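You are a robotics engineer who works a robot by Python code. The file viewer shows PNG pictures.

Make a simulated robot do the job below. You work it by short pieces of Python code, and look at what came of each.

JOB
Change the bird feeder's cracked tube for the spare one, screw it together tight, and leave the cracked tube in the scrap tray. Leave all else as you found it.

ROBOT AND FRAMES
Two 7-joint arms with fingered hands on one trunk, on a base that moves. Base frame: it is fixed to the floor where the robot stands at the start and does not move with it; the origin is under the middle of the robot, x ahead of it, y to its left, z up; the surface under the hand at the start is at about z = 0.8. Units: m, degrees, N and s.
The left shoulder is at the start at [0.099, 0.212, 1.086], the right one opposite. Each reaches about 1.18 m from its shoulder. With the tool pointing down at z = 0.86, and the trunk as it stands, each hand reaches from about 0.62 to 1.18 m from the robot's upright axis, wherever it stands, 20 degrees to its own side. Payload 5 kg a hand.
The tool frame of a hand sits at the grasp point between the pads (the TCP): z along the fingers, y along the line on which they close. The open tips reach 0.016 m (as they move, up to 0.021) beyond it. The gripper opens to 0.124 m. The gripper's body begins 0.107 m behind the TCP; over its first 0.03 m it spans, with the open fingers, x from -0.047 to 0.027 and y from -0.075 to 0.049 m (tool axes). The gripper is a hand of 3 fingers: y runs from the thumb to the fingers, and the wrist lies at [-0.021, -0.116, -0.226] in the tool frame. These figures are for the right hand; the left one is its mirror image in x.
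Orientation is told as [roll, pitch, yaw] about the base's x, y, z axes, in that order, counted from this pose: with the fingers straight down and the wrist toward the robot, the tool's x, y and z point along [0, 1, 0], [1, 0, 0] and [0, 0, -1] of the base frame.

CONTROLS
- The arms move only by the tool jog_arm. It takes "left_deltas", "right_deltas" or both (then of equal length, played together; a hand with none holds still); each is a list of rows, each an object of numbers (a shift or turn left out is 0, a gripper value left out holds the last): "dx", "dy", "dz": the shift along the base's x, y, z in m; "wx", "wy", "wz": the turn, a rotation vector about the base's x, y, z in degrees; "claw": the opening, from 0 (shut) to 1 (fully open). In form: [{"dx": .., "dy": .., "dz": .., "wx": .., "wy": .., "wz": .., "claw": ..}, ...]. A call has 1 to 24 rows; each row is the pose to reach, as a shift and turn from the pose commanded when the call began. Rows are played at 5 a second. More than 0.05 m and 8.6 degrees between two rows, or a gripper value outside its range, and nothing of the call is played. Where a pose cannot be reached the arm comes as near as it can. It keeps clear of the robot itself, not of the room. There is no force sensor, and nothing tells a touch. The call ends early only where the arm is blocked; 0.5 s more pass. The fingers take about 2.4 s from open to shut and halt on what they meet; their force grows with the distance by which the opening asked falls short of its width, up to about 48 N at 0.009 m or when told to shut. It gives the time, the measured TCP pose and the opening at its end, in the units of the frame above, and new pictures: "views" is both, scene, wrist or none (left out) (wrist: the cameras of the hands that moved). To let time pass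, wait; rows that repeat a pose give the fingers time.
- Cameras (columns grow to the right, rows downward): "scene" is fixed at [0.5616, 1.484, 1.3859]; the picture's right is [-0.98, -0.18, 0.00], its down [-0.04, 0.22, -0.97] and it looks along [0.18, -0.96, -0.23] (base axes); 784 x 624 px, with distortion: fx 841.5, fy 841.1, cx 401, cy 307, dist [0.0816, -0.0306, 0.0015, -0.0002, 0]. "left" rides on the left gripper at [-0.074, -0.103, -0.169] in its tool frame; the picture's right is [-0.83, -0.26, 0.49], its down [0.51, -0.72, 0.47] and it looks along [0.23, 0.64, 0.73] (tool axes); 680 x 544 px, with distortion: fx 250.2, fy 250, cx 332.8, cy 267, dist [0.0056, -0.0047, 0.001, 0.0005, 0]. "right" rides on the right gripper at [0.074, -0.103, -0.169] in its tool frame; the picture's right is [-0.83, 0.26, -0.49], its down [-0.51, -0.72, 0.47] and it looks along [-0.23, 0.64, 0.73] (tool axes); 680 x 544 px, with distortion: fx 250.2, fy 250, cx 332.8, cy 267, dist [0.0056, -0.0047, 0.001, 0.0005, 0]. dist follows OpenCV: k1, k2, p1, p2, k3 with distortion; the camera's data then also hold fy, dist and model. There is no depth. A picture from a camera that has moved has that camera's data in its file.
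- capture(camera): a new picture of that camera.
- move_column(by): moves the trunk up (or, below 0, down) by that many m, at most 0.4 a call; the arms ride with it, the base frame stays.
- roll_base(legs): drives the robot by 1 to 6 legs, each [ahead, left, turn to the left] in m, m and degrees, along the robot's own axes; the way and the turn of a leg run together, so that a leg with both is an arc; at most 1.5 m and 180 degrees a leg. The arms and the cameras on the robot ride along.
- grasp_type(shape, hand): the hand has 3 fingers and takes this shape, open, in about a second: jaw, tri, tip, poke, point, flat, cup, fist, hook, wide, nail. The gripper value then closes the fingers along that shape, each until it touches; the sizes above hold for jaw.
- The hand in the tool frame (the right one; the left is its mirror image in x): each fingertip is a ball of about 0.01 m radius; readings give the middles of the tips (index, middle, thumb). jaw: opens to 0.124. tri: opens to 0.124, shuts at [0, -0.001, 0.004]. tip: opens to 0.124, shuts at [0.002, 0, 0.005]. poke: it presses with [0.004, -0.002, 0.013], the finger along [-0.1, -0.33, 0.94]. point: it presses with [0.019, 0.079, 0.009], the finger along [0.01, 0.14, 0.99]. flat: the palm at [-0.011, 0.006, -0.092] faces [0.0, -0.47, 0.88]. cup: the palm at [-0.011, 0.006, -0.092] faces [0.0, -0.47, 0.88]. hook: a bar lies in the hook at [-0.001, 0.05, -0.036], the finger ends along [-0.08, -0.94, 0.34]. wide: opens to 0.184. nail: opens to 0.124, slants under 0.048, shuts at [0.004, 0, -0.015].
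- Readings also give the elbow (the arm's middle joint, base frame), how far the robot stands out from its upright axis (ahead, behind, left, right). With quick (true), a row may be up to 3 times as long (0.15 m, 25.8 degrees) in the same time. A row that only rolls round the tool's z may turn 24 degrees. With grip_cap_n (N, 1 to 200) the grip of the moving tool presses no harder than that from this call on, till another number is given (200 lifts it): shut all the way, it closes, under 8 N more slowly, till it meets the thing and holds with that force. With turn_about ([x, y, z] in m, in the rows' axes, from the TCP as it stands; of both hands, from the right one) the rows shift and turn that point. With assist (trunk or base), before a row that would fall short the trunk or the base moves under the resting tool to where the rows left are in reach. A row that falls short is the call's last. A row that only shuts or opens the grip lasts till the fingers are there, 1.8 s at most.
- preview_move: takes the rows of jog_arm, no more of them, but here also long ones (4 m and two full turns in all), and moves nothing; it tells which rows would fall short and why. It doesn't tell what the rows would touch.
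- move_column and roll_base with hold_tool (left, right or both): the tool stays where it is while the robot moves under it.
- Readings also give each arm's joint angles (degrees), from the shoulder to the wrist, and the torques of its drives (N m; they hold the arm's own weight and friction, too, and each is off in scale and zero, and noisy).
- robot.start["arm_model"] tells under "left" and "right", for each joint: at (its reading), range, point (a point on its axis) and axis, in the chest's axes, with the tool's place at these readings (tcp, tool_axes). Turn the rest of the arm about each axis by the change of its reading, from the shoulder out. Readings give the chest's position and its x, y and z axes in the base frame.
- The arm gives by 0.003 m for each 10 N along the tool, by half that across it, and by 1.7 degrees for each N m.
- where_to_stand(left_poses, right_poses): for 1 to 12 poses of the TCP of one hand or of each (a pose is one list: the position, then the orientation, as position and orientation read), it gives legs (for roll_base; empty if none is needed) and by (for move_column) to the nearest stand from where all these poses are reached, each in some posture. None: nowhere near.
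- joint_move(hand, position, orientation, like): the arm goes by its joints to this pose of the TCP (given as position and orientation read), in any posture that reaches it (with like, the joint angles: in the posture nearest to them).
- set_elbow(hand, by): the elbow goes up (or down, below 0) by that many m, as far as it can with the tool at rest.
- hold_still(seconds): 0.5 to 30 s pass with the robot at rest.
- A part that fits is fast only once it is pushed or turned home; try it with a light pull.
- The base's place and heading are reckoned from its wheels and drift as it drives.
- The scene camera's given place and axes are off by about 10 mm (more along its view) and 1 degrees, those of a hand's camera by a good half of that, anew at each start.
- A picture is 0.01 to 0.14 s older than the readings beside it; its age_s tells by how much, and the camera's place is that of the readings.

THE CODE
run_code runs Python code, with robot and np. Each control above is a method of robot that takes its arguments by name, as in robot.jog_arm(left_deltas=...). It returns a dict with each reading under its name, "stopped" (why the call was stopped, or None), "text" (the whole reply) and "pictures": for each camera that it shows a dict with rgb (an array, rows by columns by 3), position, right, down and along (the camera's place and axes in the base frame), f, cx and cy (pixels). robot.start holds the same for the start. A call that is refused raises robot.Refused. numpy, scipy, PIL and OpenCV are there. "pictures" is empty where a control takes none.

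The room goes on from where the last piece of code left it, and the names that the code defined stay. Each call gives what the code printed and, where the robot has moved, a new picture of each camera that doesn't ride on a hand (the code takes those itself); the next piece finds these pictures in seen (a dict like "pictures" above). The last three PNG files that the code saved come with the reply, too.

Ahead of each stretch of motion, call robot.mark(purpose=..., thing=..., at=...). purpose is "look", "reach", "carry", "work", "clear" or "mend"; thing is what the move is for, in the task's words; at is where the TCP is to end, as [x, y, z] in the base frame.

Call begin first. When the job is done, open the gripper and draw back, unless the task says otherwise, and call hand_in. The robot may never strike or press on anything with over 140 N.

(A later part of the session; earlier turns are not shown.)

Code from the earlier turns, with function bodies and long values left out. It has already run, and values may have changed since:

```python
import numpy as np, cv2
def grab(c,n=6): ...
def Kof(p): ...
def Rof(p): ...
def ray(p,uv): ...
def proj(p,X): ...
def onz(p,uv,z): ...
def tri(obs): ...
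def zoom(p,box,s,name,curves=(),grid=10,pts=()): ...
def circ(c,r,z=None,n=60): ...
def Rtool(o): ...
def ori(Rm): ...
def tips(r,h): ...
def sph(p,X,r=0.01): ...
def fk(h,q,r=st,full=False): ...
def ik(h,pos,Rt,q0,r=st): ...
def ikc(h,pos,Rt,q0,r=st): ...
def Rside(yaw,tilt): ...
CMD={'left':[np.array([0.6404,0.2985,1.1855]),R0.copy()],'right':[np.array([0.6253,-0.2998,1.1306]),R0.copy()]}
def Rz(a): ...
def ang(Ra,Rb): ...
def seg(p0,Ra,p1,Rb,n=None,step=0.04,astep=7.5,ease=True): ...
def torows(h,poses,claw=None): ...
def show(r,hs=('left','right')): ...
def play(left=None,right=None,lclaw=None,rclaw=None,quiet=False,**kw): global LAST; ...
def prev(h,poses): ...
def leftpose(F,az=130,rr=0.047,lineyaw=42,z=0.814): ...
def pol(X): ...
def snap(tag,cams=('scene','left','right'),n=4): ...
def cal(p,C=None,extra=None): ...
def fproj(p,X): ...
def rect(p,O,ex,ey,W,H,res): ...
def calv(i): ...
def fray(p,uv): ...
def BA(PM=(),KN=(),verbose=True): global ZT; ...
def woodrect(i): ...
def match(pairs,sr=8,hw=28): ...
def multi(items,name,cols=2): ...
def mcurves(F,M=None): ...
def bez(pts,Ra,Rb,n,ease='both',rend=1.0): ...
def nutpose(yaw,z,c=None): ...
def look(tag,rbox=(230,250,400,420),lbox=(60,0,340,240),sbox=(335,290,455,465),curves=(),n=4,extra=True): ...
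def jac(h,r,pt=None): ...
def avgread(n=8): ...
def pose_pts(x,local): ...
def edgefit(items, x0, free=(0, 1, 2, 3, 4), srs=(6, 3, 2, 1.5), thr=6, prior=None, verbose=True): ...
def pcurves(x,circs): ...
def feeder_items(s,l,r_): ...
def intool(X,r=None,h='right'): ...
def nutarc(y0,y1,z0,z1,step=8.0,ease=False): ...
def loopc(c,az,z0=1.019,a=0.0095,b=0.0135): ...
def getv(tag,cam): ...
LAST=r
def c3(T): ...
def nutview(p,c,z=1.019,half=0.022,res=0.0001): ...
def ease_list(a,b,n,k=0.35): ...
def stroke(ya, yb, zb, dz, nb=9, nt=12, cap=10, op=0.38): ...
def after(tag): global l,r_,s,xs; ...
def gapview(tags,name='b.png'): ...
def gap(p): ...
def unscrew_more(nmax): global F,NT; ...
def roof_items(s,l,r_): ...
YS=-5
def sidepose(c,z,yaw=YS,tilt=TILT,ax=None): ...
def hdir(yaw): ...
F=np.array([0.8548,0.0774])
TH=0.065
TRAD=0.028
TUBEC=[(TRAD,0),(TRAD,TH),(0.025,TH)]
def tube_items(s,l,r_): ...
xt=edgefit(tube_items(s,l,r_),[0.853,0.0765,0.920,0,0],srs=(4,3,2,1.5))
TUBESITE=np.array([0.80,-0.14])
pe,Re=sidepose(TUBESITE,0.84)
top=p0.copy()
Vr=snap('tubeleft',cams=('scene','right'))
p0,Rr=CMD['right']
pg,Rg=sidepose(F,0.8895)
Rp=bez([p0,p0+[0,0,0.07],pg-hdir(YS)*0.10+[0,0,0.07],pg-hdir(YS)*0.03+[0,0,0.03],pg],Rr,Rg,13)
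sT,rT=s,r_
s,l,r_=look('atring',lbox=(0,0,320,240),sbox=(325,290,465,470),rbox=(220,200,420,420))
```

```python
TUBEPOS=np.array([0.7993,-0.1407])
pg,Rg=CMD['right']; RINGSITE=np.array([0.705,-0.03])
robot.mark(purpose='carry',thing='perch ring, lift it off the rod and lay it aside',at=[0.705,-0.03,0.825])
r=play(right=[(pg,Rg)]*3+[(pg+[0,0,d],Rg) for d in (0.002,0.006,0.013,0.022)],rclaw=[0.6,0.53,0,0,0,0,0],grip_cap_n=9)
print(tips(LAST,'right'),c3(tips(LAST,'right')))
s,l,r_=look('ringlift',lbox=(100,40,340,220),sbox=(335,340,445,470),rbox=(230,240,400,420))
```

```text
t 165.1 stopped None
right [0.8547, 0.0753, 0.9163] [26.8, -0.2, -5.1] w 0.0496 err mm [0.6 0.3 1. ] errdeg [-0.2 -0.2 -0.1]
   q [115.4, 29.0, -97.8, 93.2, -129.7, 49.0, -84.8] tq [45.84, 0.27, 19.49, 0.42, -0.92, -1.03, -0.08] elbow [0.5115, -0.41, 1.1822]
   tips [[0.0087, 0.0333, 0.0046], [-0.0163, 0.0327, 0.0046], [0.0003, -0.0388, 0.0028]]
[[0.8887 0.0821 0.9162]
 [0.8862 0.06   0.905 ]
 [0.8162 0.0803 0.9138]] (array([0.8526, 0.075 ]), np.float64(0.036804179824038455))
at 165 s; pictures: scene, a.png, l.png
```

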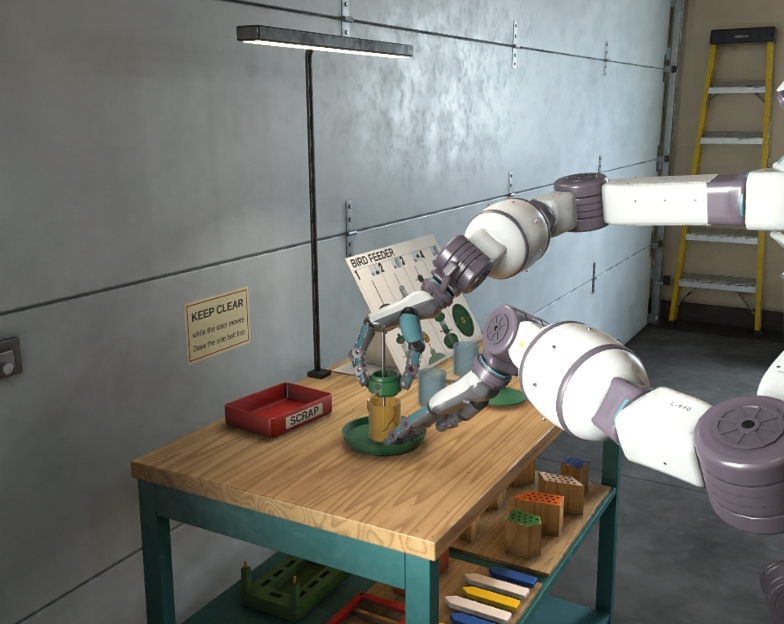

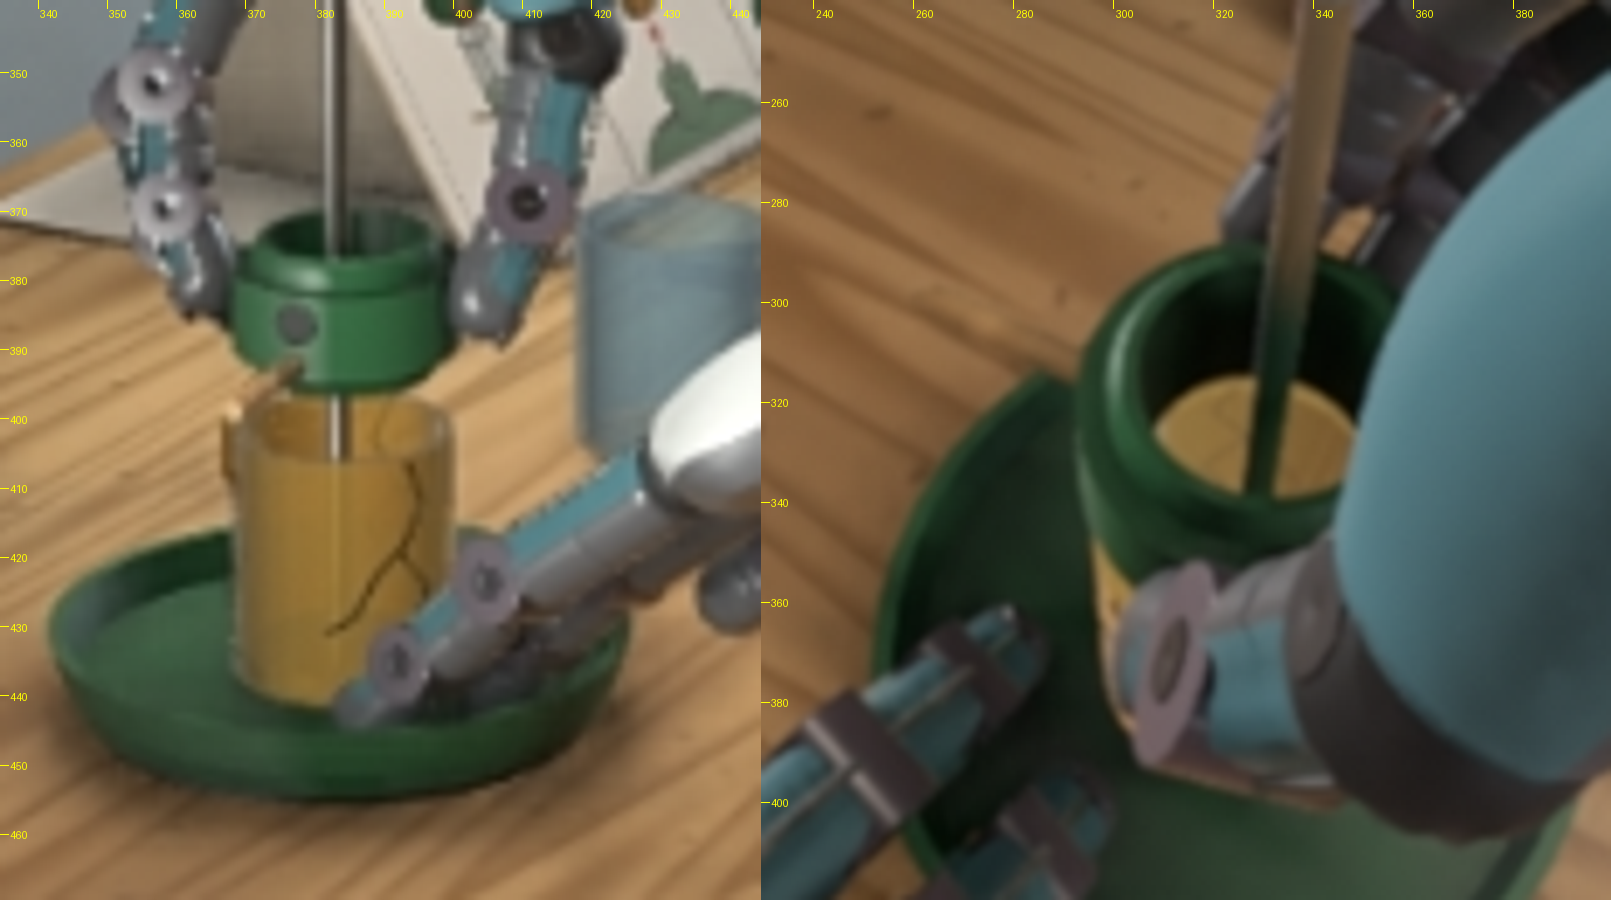

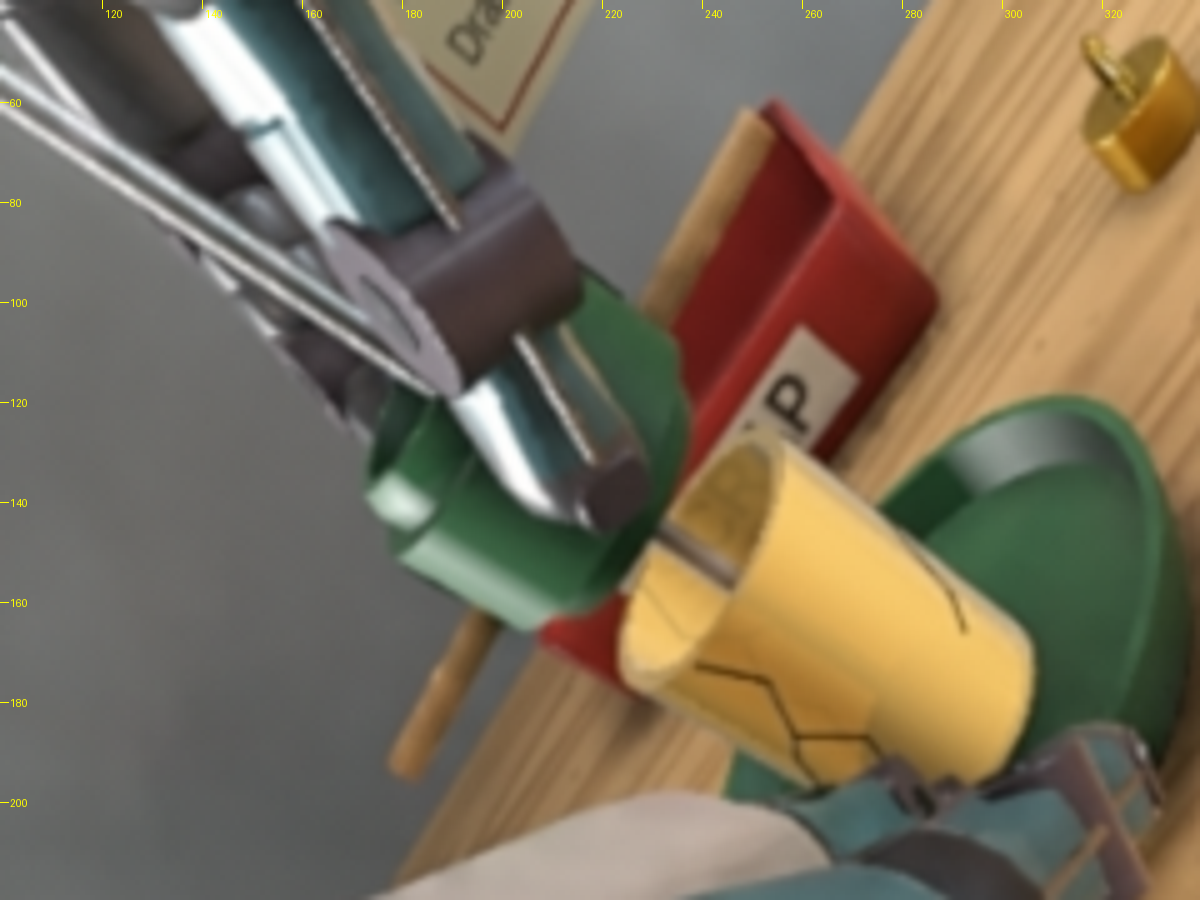

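```python
RINGC=[(0.029,0),(0.029,0.022),(0.0225,0.030),(0.019,0.030),(0.0225,-0.008)]
def ring_items(s,l,r_):
    it=[]
    if s is not None: it+=[(s,0.029,0.022,(40,160)),(s,0.029,0,(110,170)),(s,0.029,0,(30,60)),(s,0.0225,0.030,(230,330))]
    if l is not None: it+=[(l,0.029,(0.002,0.02),-1),(l,0.029,(0.002,0.02),1),(l,0.029,0.022,(95,140)),(l,0.029,0,(95,150)),(l,0.029,0,(215,250))]
    if r_ is not None: it+=[(r_,0.029,0.022,(60,150))]
    return it
xg=edgefit(ring_items(s,l,r_),[0.853,0.0765,0.899,0,0],free=(0,1,2),srs=(3,2,1.5))
multi([(s,(355,360,410,415),10,dict(curves=pcurves(xg,RINGC))),(r_,(280,275,380,375),5.5,dict(curves=pcurves(xg,RINGC))),(l,(160,80,260,180),5.5,dict(curves=pcurves(xg,RINGC)))],'a.png',cols=3)
print(intool(xg[:3]), LAST['right_position'][2]-xg[2])
```

```text
fit [0.8503 0.0783 0.8979] tilt [0. 0.] [(21, 0.46), (13, 1.01), (8, 0.17), (23, 0.16), (14, 0.26), (13, 0.92), (8, 0.09), (12, 0.25), (8, 0.12), (17, 0.83)]
[-0.006  -0.0047  0.0176] 0.01838830028209726
at 165 s; pictures: a.png
```

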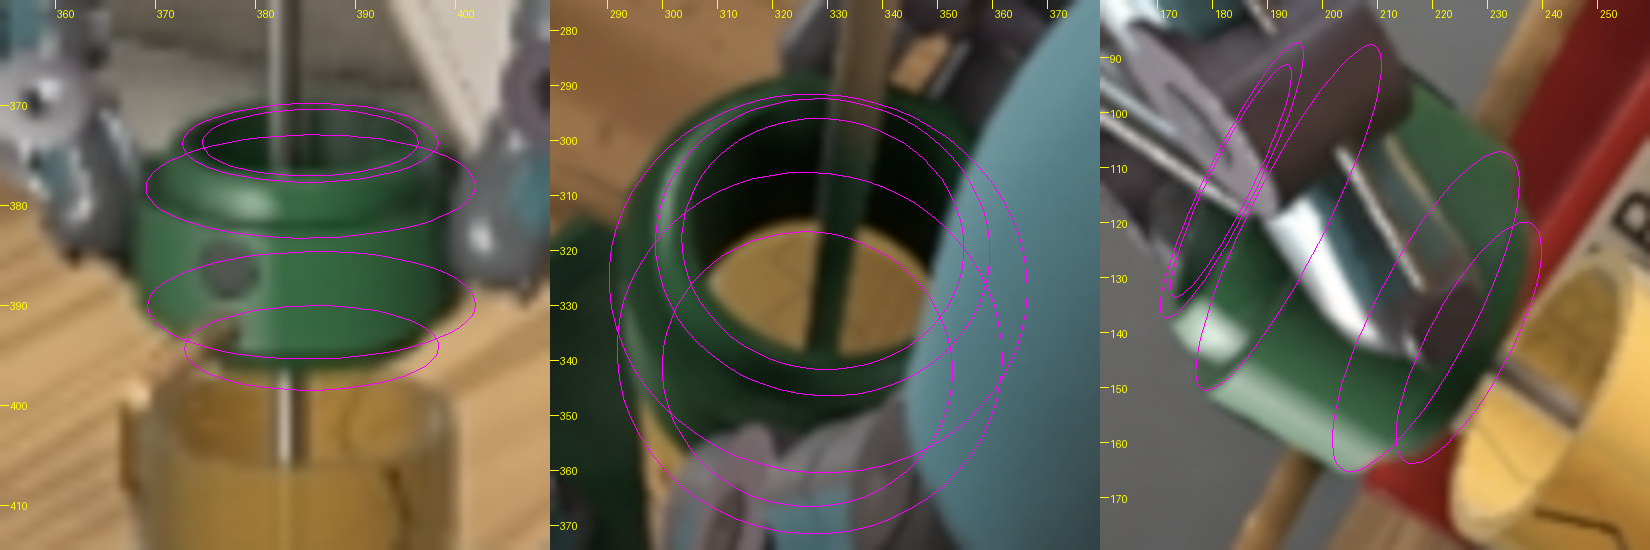

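```python
p0,Rr=CMD['right']
pe,Re=sidepose(RINGSITE,0.82); pe[2]=0.8238
top=p0.copy(); top[2]=1.053
Rp=[(p0+[0,0,d],Rr) for d in (0.014,0.042,0.076,0.11)]+[(top,Rr)]
Rp+=bez([top,top+[0,0,0.04],[pe[0]+0.02,pe[1]-0.01,1.10],[pe[0],pe[1],0.98],[pe[0],pe[1],0.85],pe],Rr,Re,16,ease='no')[:-1]+[(pe+[0,0,0.003],Re),(pe,Re)]
print(np.array([p for p,_ in Rp]).round(3)); prev('right',Rp)
```

```text
[[ 0.854  0.075  0.929]
 [ 0.854  0.075  0.957]
 [ 0.854  0.075  0.991]
 [ 0.854  0.075  1.025]
 [ 0.854  0.075  1.053]
 [ 0.85   0.071  1.064]
 [ 0.838  0.061  1.071]
 [ 0.822  0.048  1.074]
 [ 0.804  0.033  1.072]
 [ 0.786  0.018  1.064]
 [ 0.768  0.005  1.051]
 [ 0.752 -0.006  1.034]
 [ 0.739 -0.015  1.012]
 [ 0.727 -0.022  0.987]
 [ 0.719 -0.027  0.96 ]
 [ 0.713 -0.03   0.932]
 [ 0.708 -0.032  0.904]
 [ 0.706 -0.032  0.877]
 [ 0.705 -0.032  0.854]
 [ 0.704 -0.032  0.836]
 [ 0.704 -0.032  0.827]
 [ 0.704 -0.032  0.824]]
every row is in reach
right fingertips at the last pose, as now bent (base frame): [[0.738, -0.025, 0.824], [0.736, -0.047, 0.813], [0.665, -0.028, 0.822]]
at 165 s; pictures: scene
```

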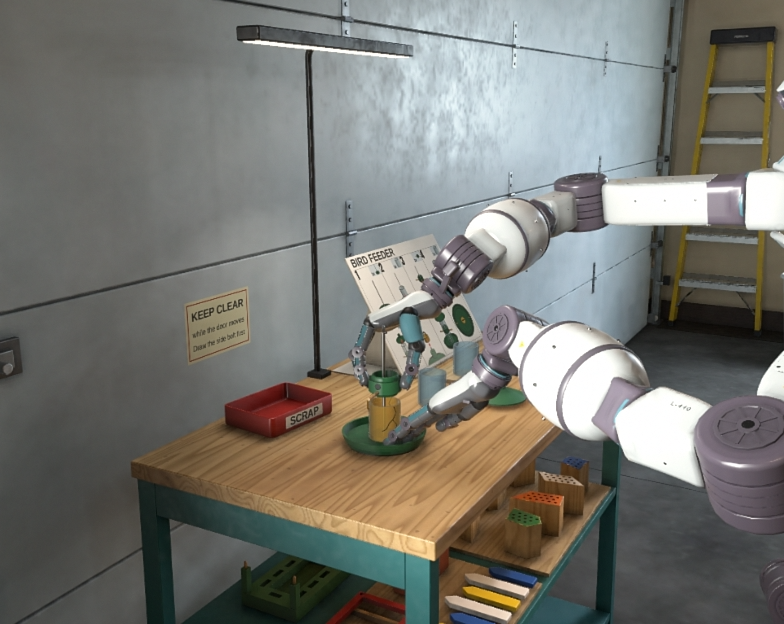

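```python
r=play(right=Rp)
s,l,r_=look('ringdown',lbox=(420,0,680,200),sbox=(420,330,540,450),rbox=(220,230,420,430))
```

```text
t 169.9 stopped None
right [0.7045, -0.0321, 0.8259] [26.9, -0.2, -5.0] w 0.0491 err mm [0.2 0.3 2.1] errdeg [-0.1 -0.2 -0. ]
   q [106.8, 47.1, -101.4, 116.6, -148.8, 50.0, -73.2] tq [35.11, 2.84, 17.06, 4.19, -1.16, -0.5, -0.05] elbow [0.4198, -0.5355, 1.1298]
   tips [[0.0087, 0.0333, 0.0046], [-0.0165, 0.0314, 0.0043], [0.0004, -0.0379, 0.0031]]
at 170 s; pictures: scene, a.png, l.png
```

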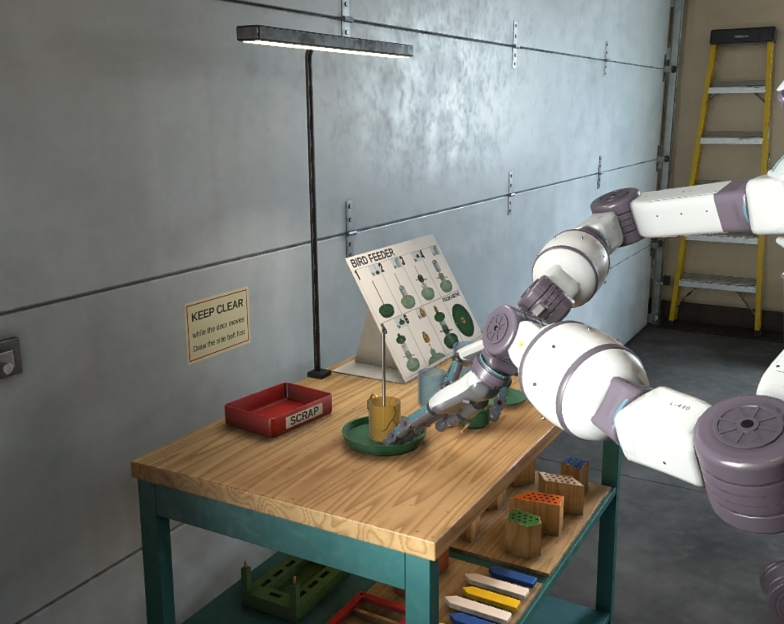

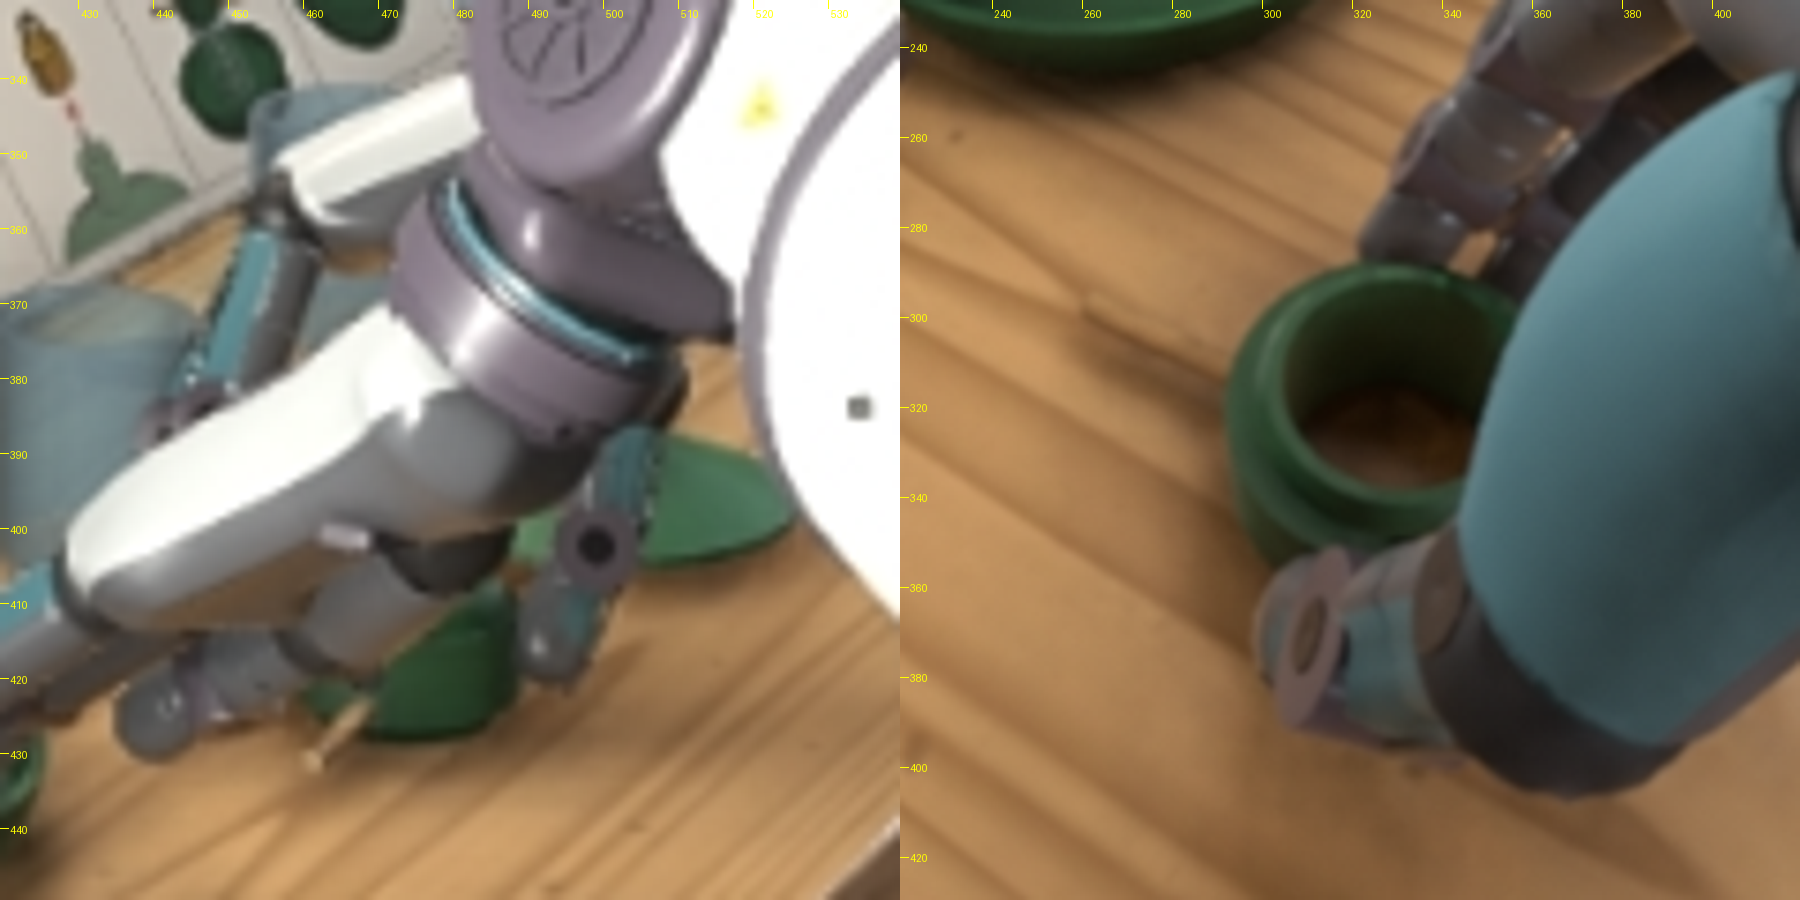

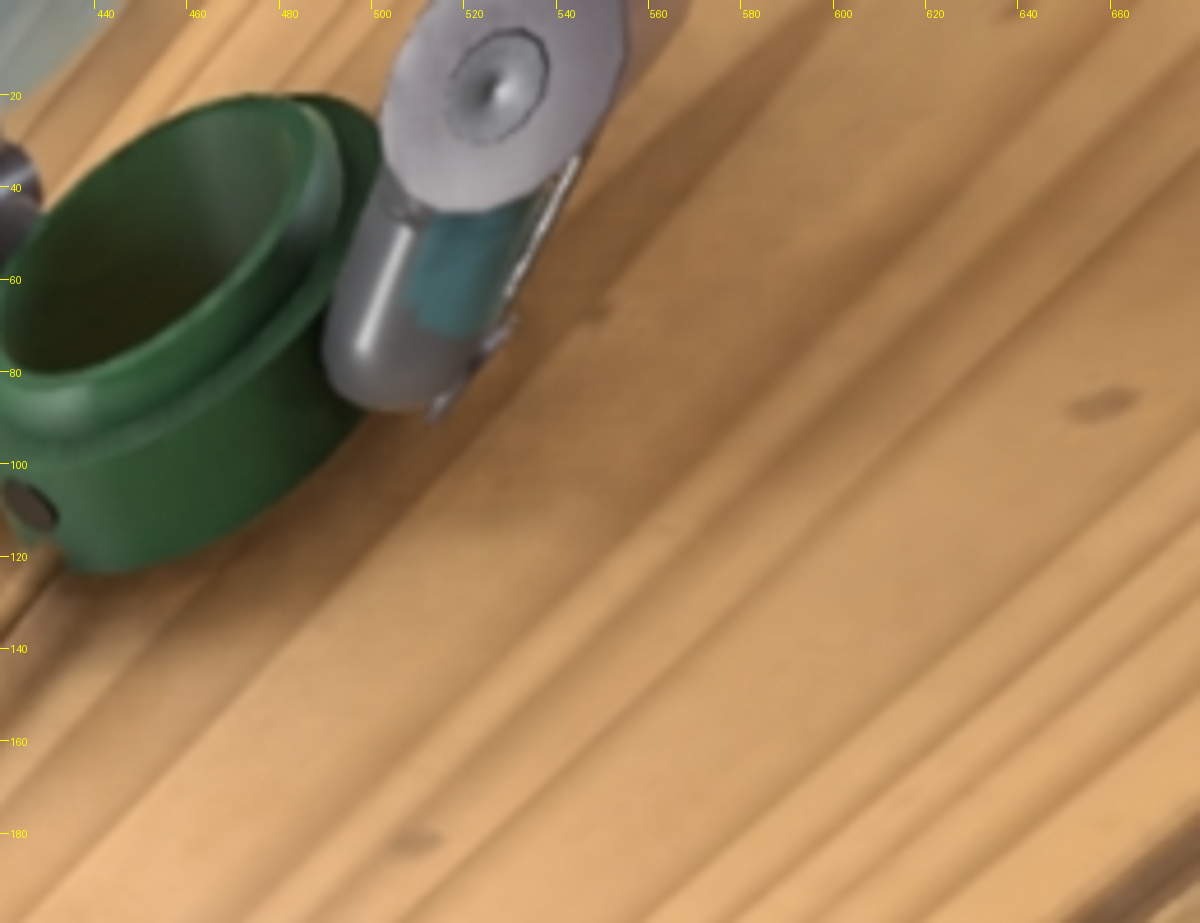

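```python
p0,Rr=CMD['right']
robot.mark(purpose='clear',thing='perch ring',at=[*map(float,RINGSITE),0.87])
r=play(right=[(p0+[0,0,0.001],Rr),(p0+[0,0,0.002],Rr),(p0+[0,0,0.014],Rr),(p0+[0,0,0.04],Rr)],rclaw=[0.54,0.64,0.66,0.66])
Vr=snap('ringleft'); sG,lG,rG=[cal(Vr[c]) for c in('scene','left','right')]
p0,Rr=CMD['right']; pg,Rg=sidepose(F,0.860)
robot.mark(purpose='reach',thing='cracked tube',at=[float(x) for x in pg])
Rp=bez([p0,p0+[0.01,-0.005,0.04],pg-hdir(YS)*0.13+[0,0,0.045],pg-hdir(YS)*0.05+[0,0,0.015],pg],Rr,Rg,12)
print(np.array([p for p,_ in Rp]).round(3))
r=play(right=Rp,rclaw=0.64)
s,l,r_=look('atcracked',lbox=(0,0,360,270),sbox=(325,290,465,470),rbox=(220,200,420,420))
print(tips(LAST,'right'))
x0=np.array([0.703,-0.031,0.8073,0,0])
multi([(lG,(380,0,520,140),5,dict(curves=pcurves(x0,RINGC))),(rG,(260,280,380,400),6,dict(curves=pcurves(x0,RINGC)))],'b.png')
```

```text
t 171.2 stopped None
right [0.7036, -0.0335, 0.8641] [26.9, -0.2, -5.1] w 0.0787 err mm [-0.7 -1.1  0.3] errdeg [-0.1 -0.2 -0.1]
   q [109.7, 48.0, -100.0, 118.8, -144.4, 52.1, -75.0] tq [36.17, 1.56, 18.28, 3.55, -1.06, -0.76, -0.13] elbow [0.4122, -0.5449, 1.1558]
   tips [[0.0093, 0.0492, 0.0049], [-0.0161, 0.0486, 0.0057], [0.0007, -0.0517, 0.004]]
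[[ 0.705 -0.033  0.867]
 [ 0.711 -0.034  0.875]
 [ 0.724 -0.036  0.884]
 [ 0.747 -0.036  0.891]
 [ 0.776 -0.032  0.895]
 [ 0.804 -0.021  0.894]
 [ 0.827 -0.003  0.889]
 [ 0.842  0.019  0.882]
 [ 0.849  0.041  0.875]
 [ 0.853  0.059  0.869]
 [ 0.854  0.071  0.865]
 [ 0.854  0.075  0.864]]
t 174.1 stopped None
right [0.8542, 0.0733, 0.8657] [26.9, -0.1, -5.0] w 0.0789 err mm [ 0.1 -1.7  1.9] errdeg [-0.1 -0.1 -0. ]
   q [111.5, 28.3, -99.0, 91.3, -133.9, 46.5, -83.1] tq [45.17, 0.52, 19.07, 1.85, -1.01, -0.8, -0.02] elbow [0.5111, -0.4096, 1.155]
   tips [[0.0093, 0.0492, 0.0049], [-0.0161, 0.0486, 0.0057], [0.0001, -0.0511, 0.004]]
[[0.9041 0.0795 0.8656]
 [0.9016 0.0573 0.8534]
 [0.8035 0.0796 0.8621]]
at 174 s; pictures: scene, a.png, l.png, b.png
```

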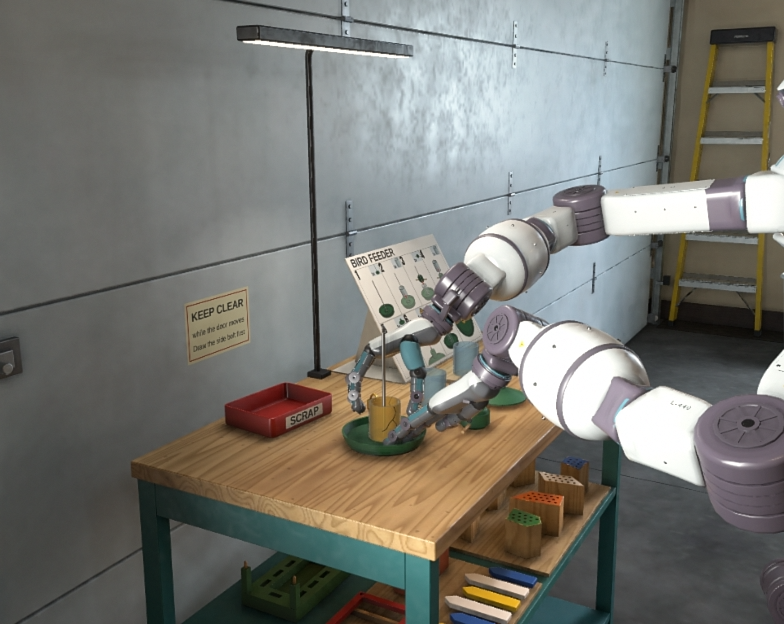

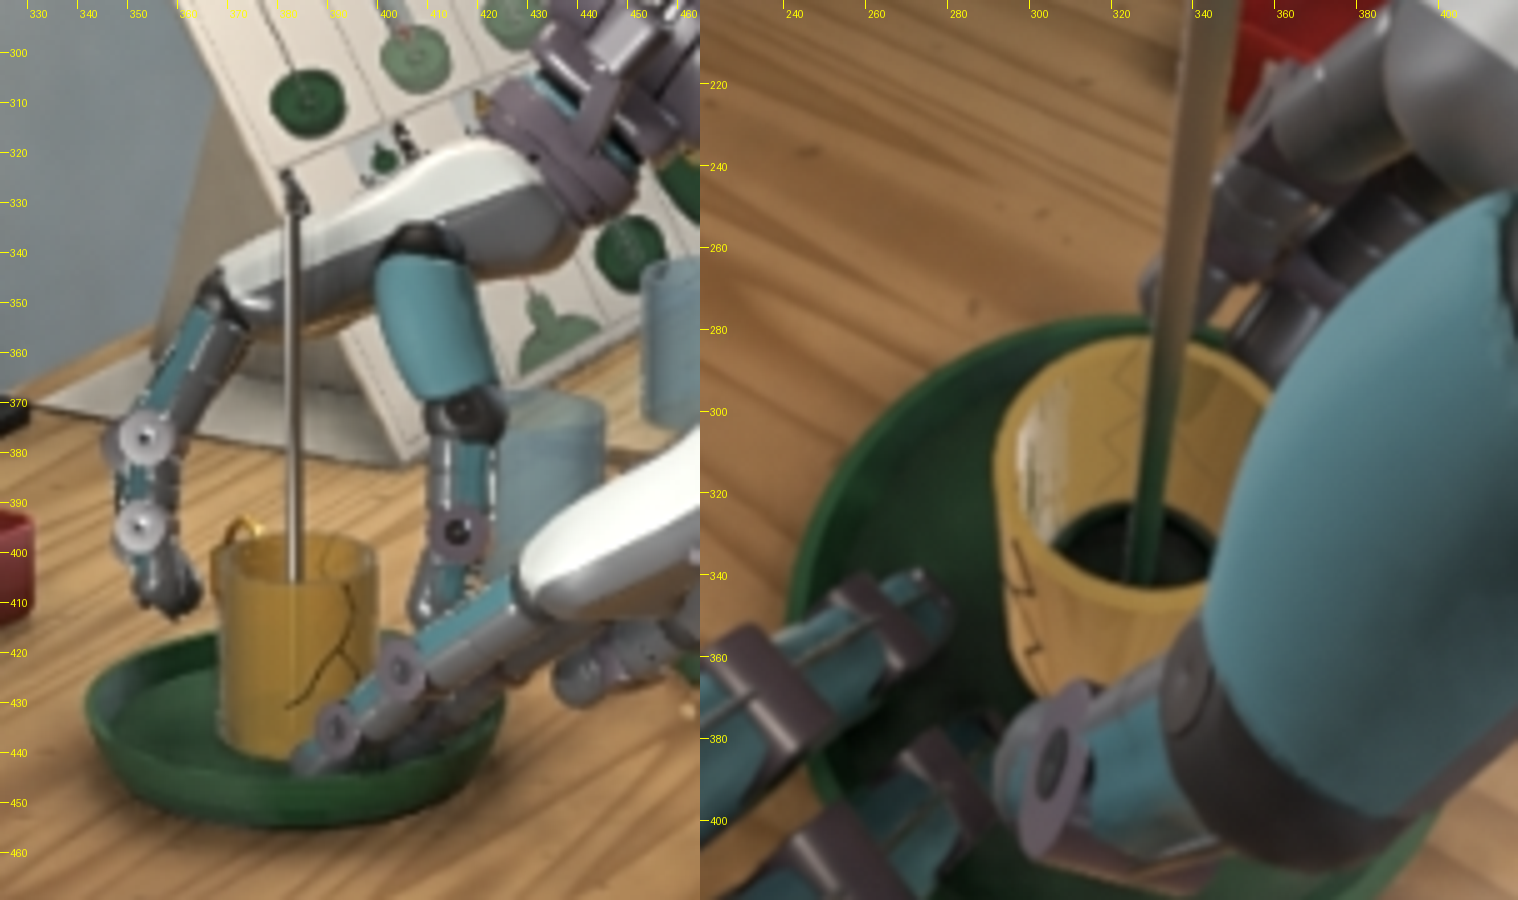

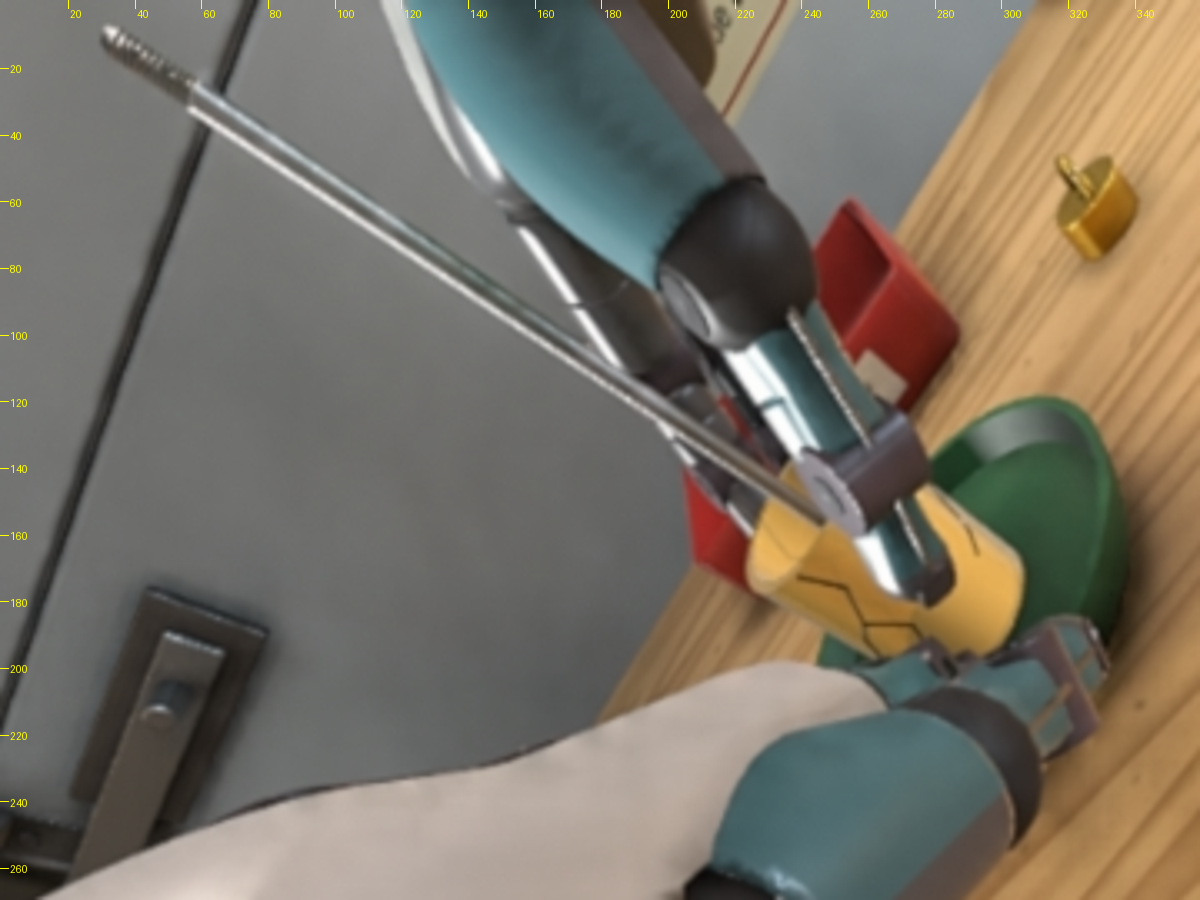

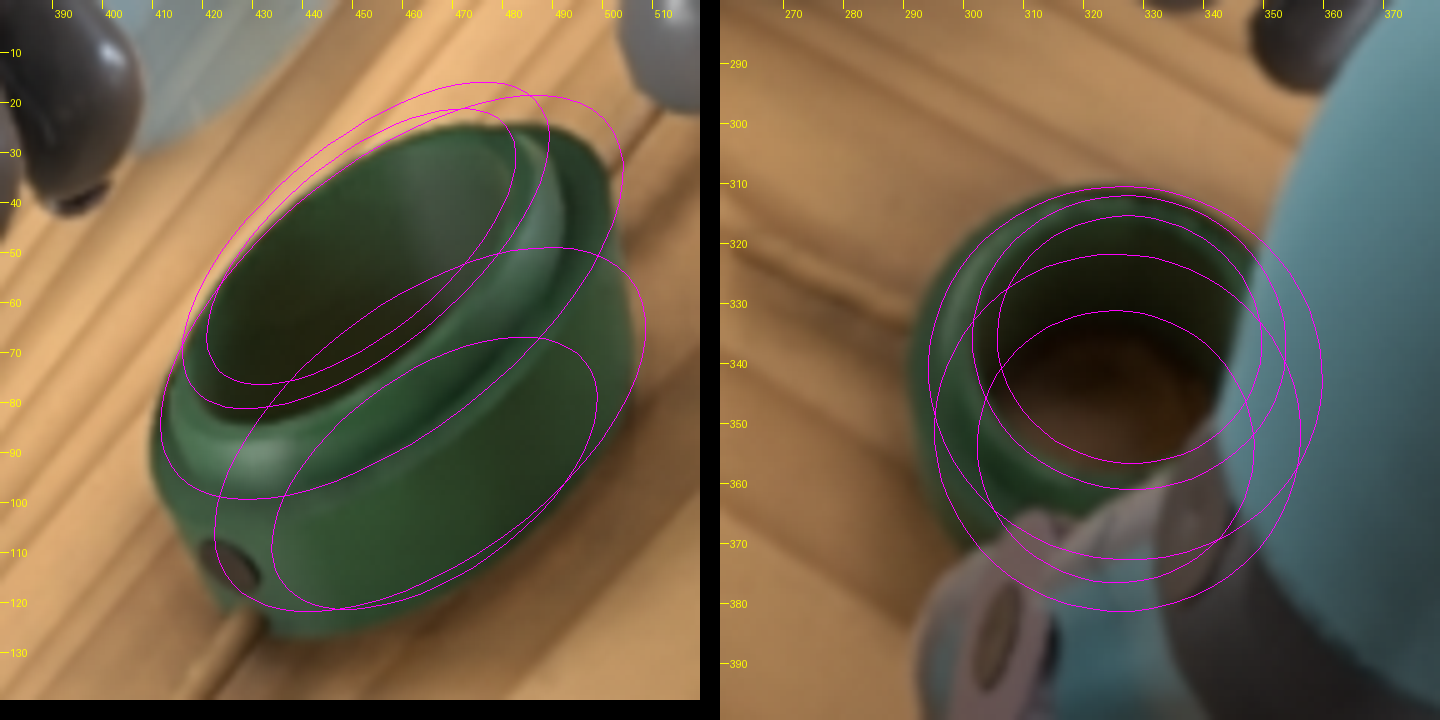

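```python
pg,Rg=CMD['right']; pg=pg+[0,0.0007,-0.001]
SCRAP=np.array([1.06,0.0])
robot.mark(purpose='carry',thing='cracked tube, to the scrap tray',at=[1.06,0.0,0.858])
r=play(right=[(pg,Rg)]*3+[(pg+[0,0,d],Rg) for d in (0.002,0.006,0.014,0.026)],rclaw=[0.57,0.51,0,0,0,0,0],grip_cap_n=8)
print(tips(LAST,'right'),c3(tips(LAST,'right')))
s,l,r_=look('crackedlift',lbox=(120,60,360,240),sbox=(335,340,445,470),rbox=(230,240,400,420))
pe,Re=sidepose(SCRAP,0.853,yaw=-20)
prev('right',[(pe+[0,0,0.2],Re),(pe,Re)]); print(ikc('right',pe,Re,np.array(LAST['right_joint angles']),LAST))
```

```text
t 177.2 stopped None
right [0.8549, 0.0752, 0.89] [26.8, -0.2, -5.1] w 0.0477 err mm [ 0.8 -0.5  1.2] errdeg [-0.2 -0.2 -0.1]
   q [113.8, 28.5, -99.1, 92.3, -131.8, 47.4, -83.5] tq [45.87, -0.47, 19.23, 0.93, -0.89, -1.0, -0.09] elbow [0.51, -0.4075, 1.167]
   tips [[0.0091, 0.0347, 0.0051], [-0.015, 0.0329, 0.0049], [0.0001, -0.0355, 0.004]]
[[0.8904 0.0825 0.8897]
 [0.8867 0.0611 0.879 ]
 [0.8197 0.0802 0.8864]] (array([0.8552, 0.0776]), np.float64(0.03555725844459134))
every row is in reach
right fingertips at the last pose, as now bent (base frame): [[1.094, -0.004, 0.857], [1.084, -0.023, 0.846], [1.025, 0.012, 0.854]]
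(array([ 109.9424,   15.4723,  -95.4281,   51.3835, -119.8497,   40.2232,  -99.0431]), np.float64(0.0), np.float64(0.0))
at 177 s; pictures: scene, a.png, l.png
```

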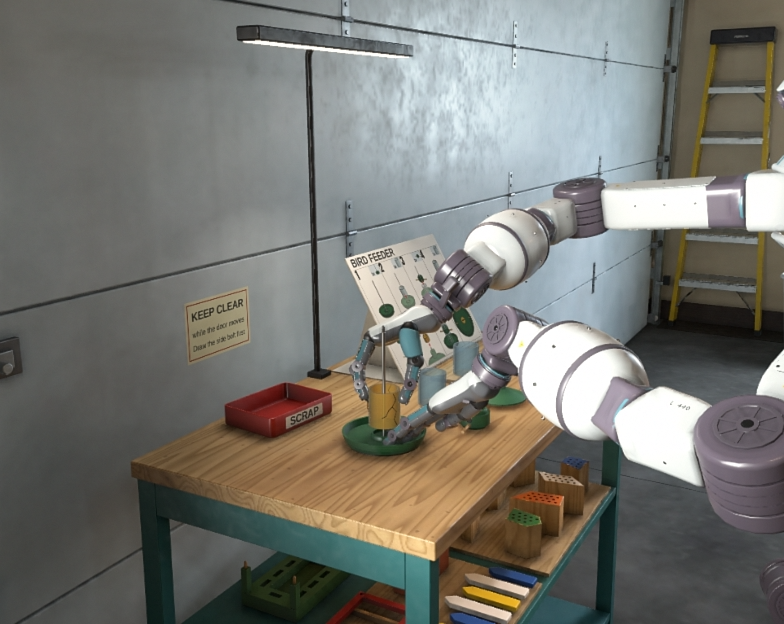

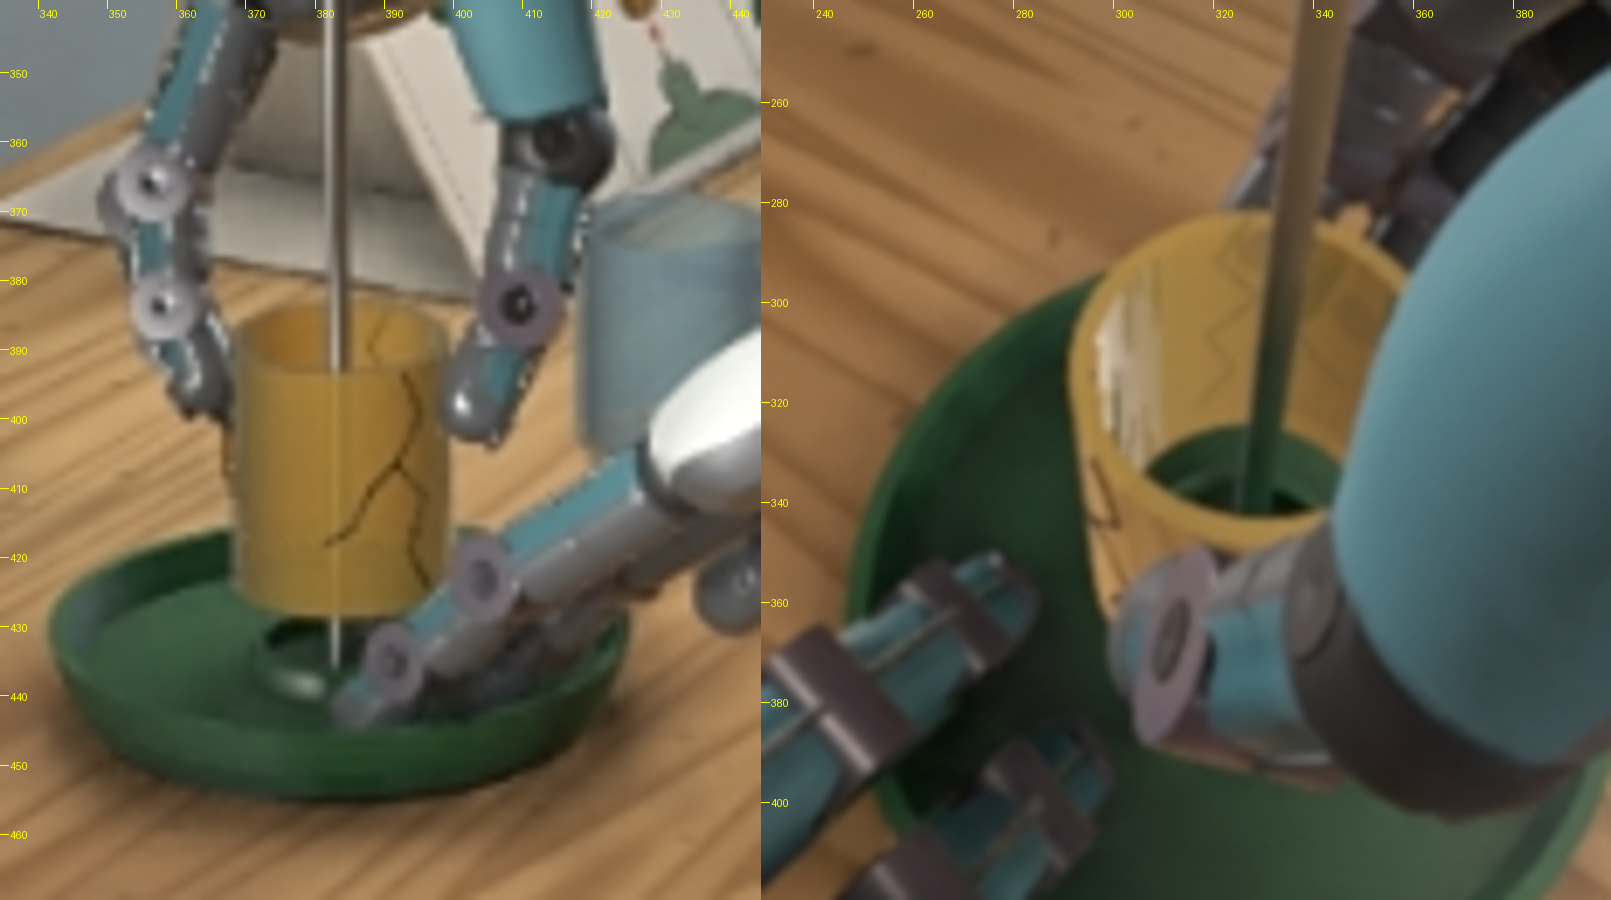

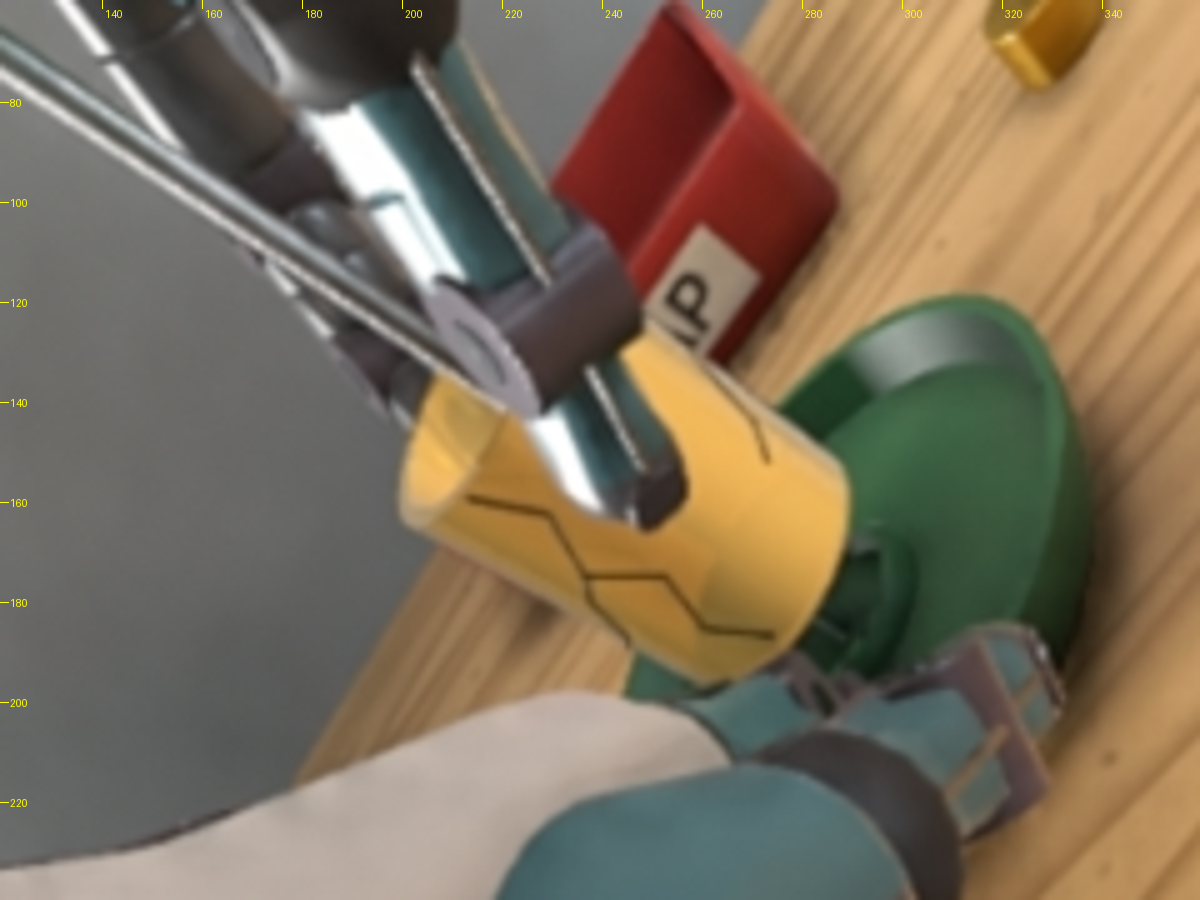

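```python
p0,Rr=CMD['right']; pe[2]=0.8575
top=p0.copy(); top[2]=1.083
Rp=[(p0+[0,0,d],Rr) for d in (0.018,0.052,0.092,0.132,0.168)]+[(top,Rr)]
Rp+=bez([top,top+[0,0,0.04],[pe[0]-0.02,pe[1],1.13],[pe[0],pe[1],1.02],[pe[0],pe[1],0.89],pe],Rr,Re,16,ease='no',rend=0.6)[:-1]+[(pe+[0,0,0.003],Re),(pe,Re)]
print(np.array([p for p,_ in Rp]).round(3))
r=play(right=Rp)
s,l,r_=look('intray',lbox=(120,0,360,240),sbox=(215,320,355,450),rbox=(200,210,420,440))
```

```text
[[ 0.854  0.076  0.907]
 [ 0.854  0.076  0.941]
 [ 0.854  0.076  0.981]
 [ 0.854  0.076  1.021]
 [ 0.854  0.076  1.057]
 [ 0.854  0.076  1.083]
 [ 0.86   0.073  1.094]
 [ 0.877  0.066  1.101]
 [ 0.899  0.057  1.104]
 [ 0.924  0.047  1.103]
 [ 0.949  0.037  1.096]
 [ 0.974  0.028  1.084]
 [ 0.996  0.019  1.068]
 [ 1.014  0.012  1.047]
 [ 1.029  0.007  1.023]
 [ 1.04   0.003  0.997]
 [ 1.048  0.001  0.969]
 [ 1.054 -0.001  0.941]
 [ 1.057 -0.002  0.915]
 [ 1.058 -0.002  0.891]
 [ 1.059 -0.002  0.871]
 [ 1.059 -0.002  0.86 ]
 [ 1.059 -0.002  0.858]]
t 182.4 stopped None
right [1.0579, -0.0008, 0.8591] [26.9, -0.1, -20.0] w 0.047 err mm [-0.8  1.4  1.6] errdeg [-0.1 -0.1 -0. ]
   q [110.0, 15.2, -96.5, 51.0, -119.3, 39.7, -98.8] tq [54.53, 0.05, 14.58, 0.0, -0.6, -1.25, -0.08] elbow [0.5417, -0.3023, 1.1428]
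   tips [[0.0075, 0.0338, 0.0054], [-0.016, 0.0327, 0.0058], [0.0001, -0.0355, 0.004]]
at 182 s; pictures: scene, a.png, l.png
```

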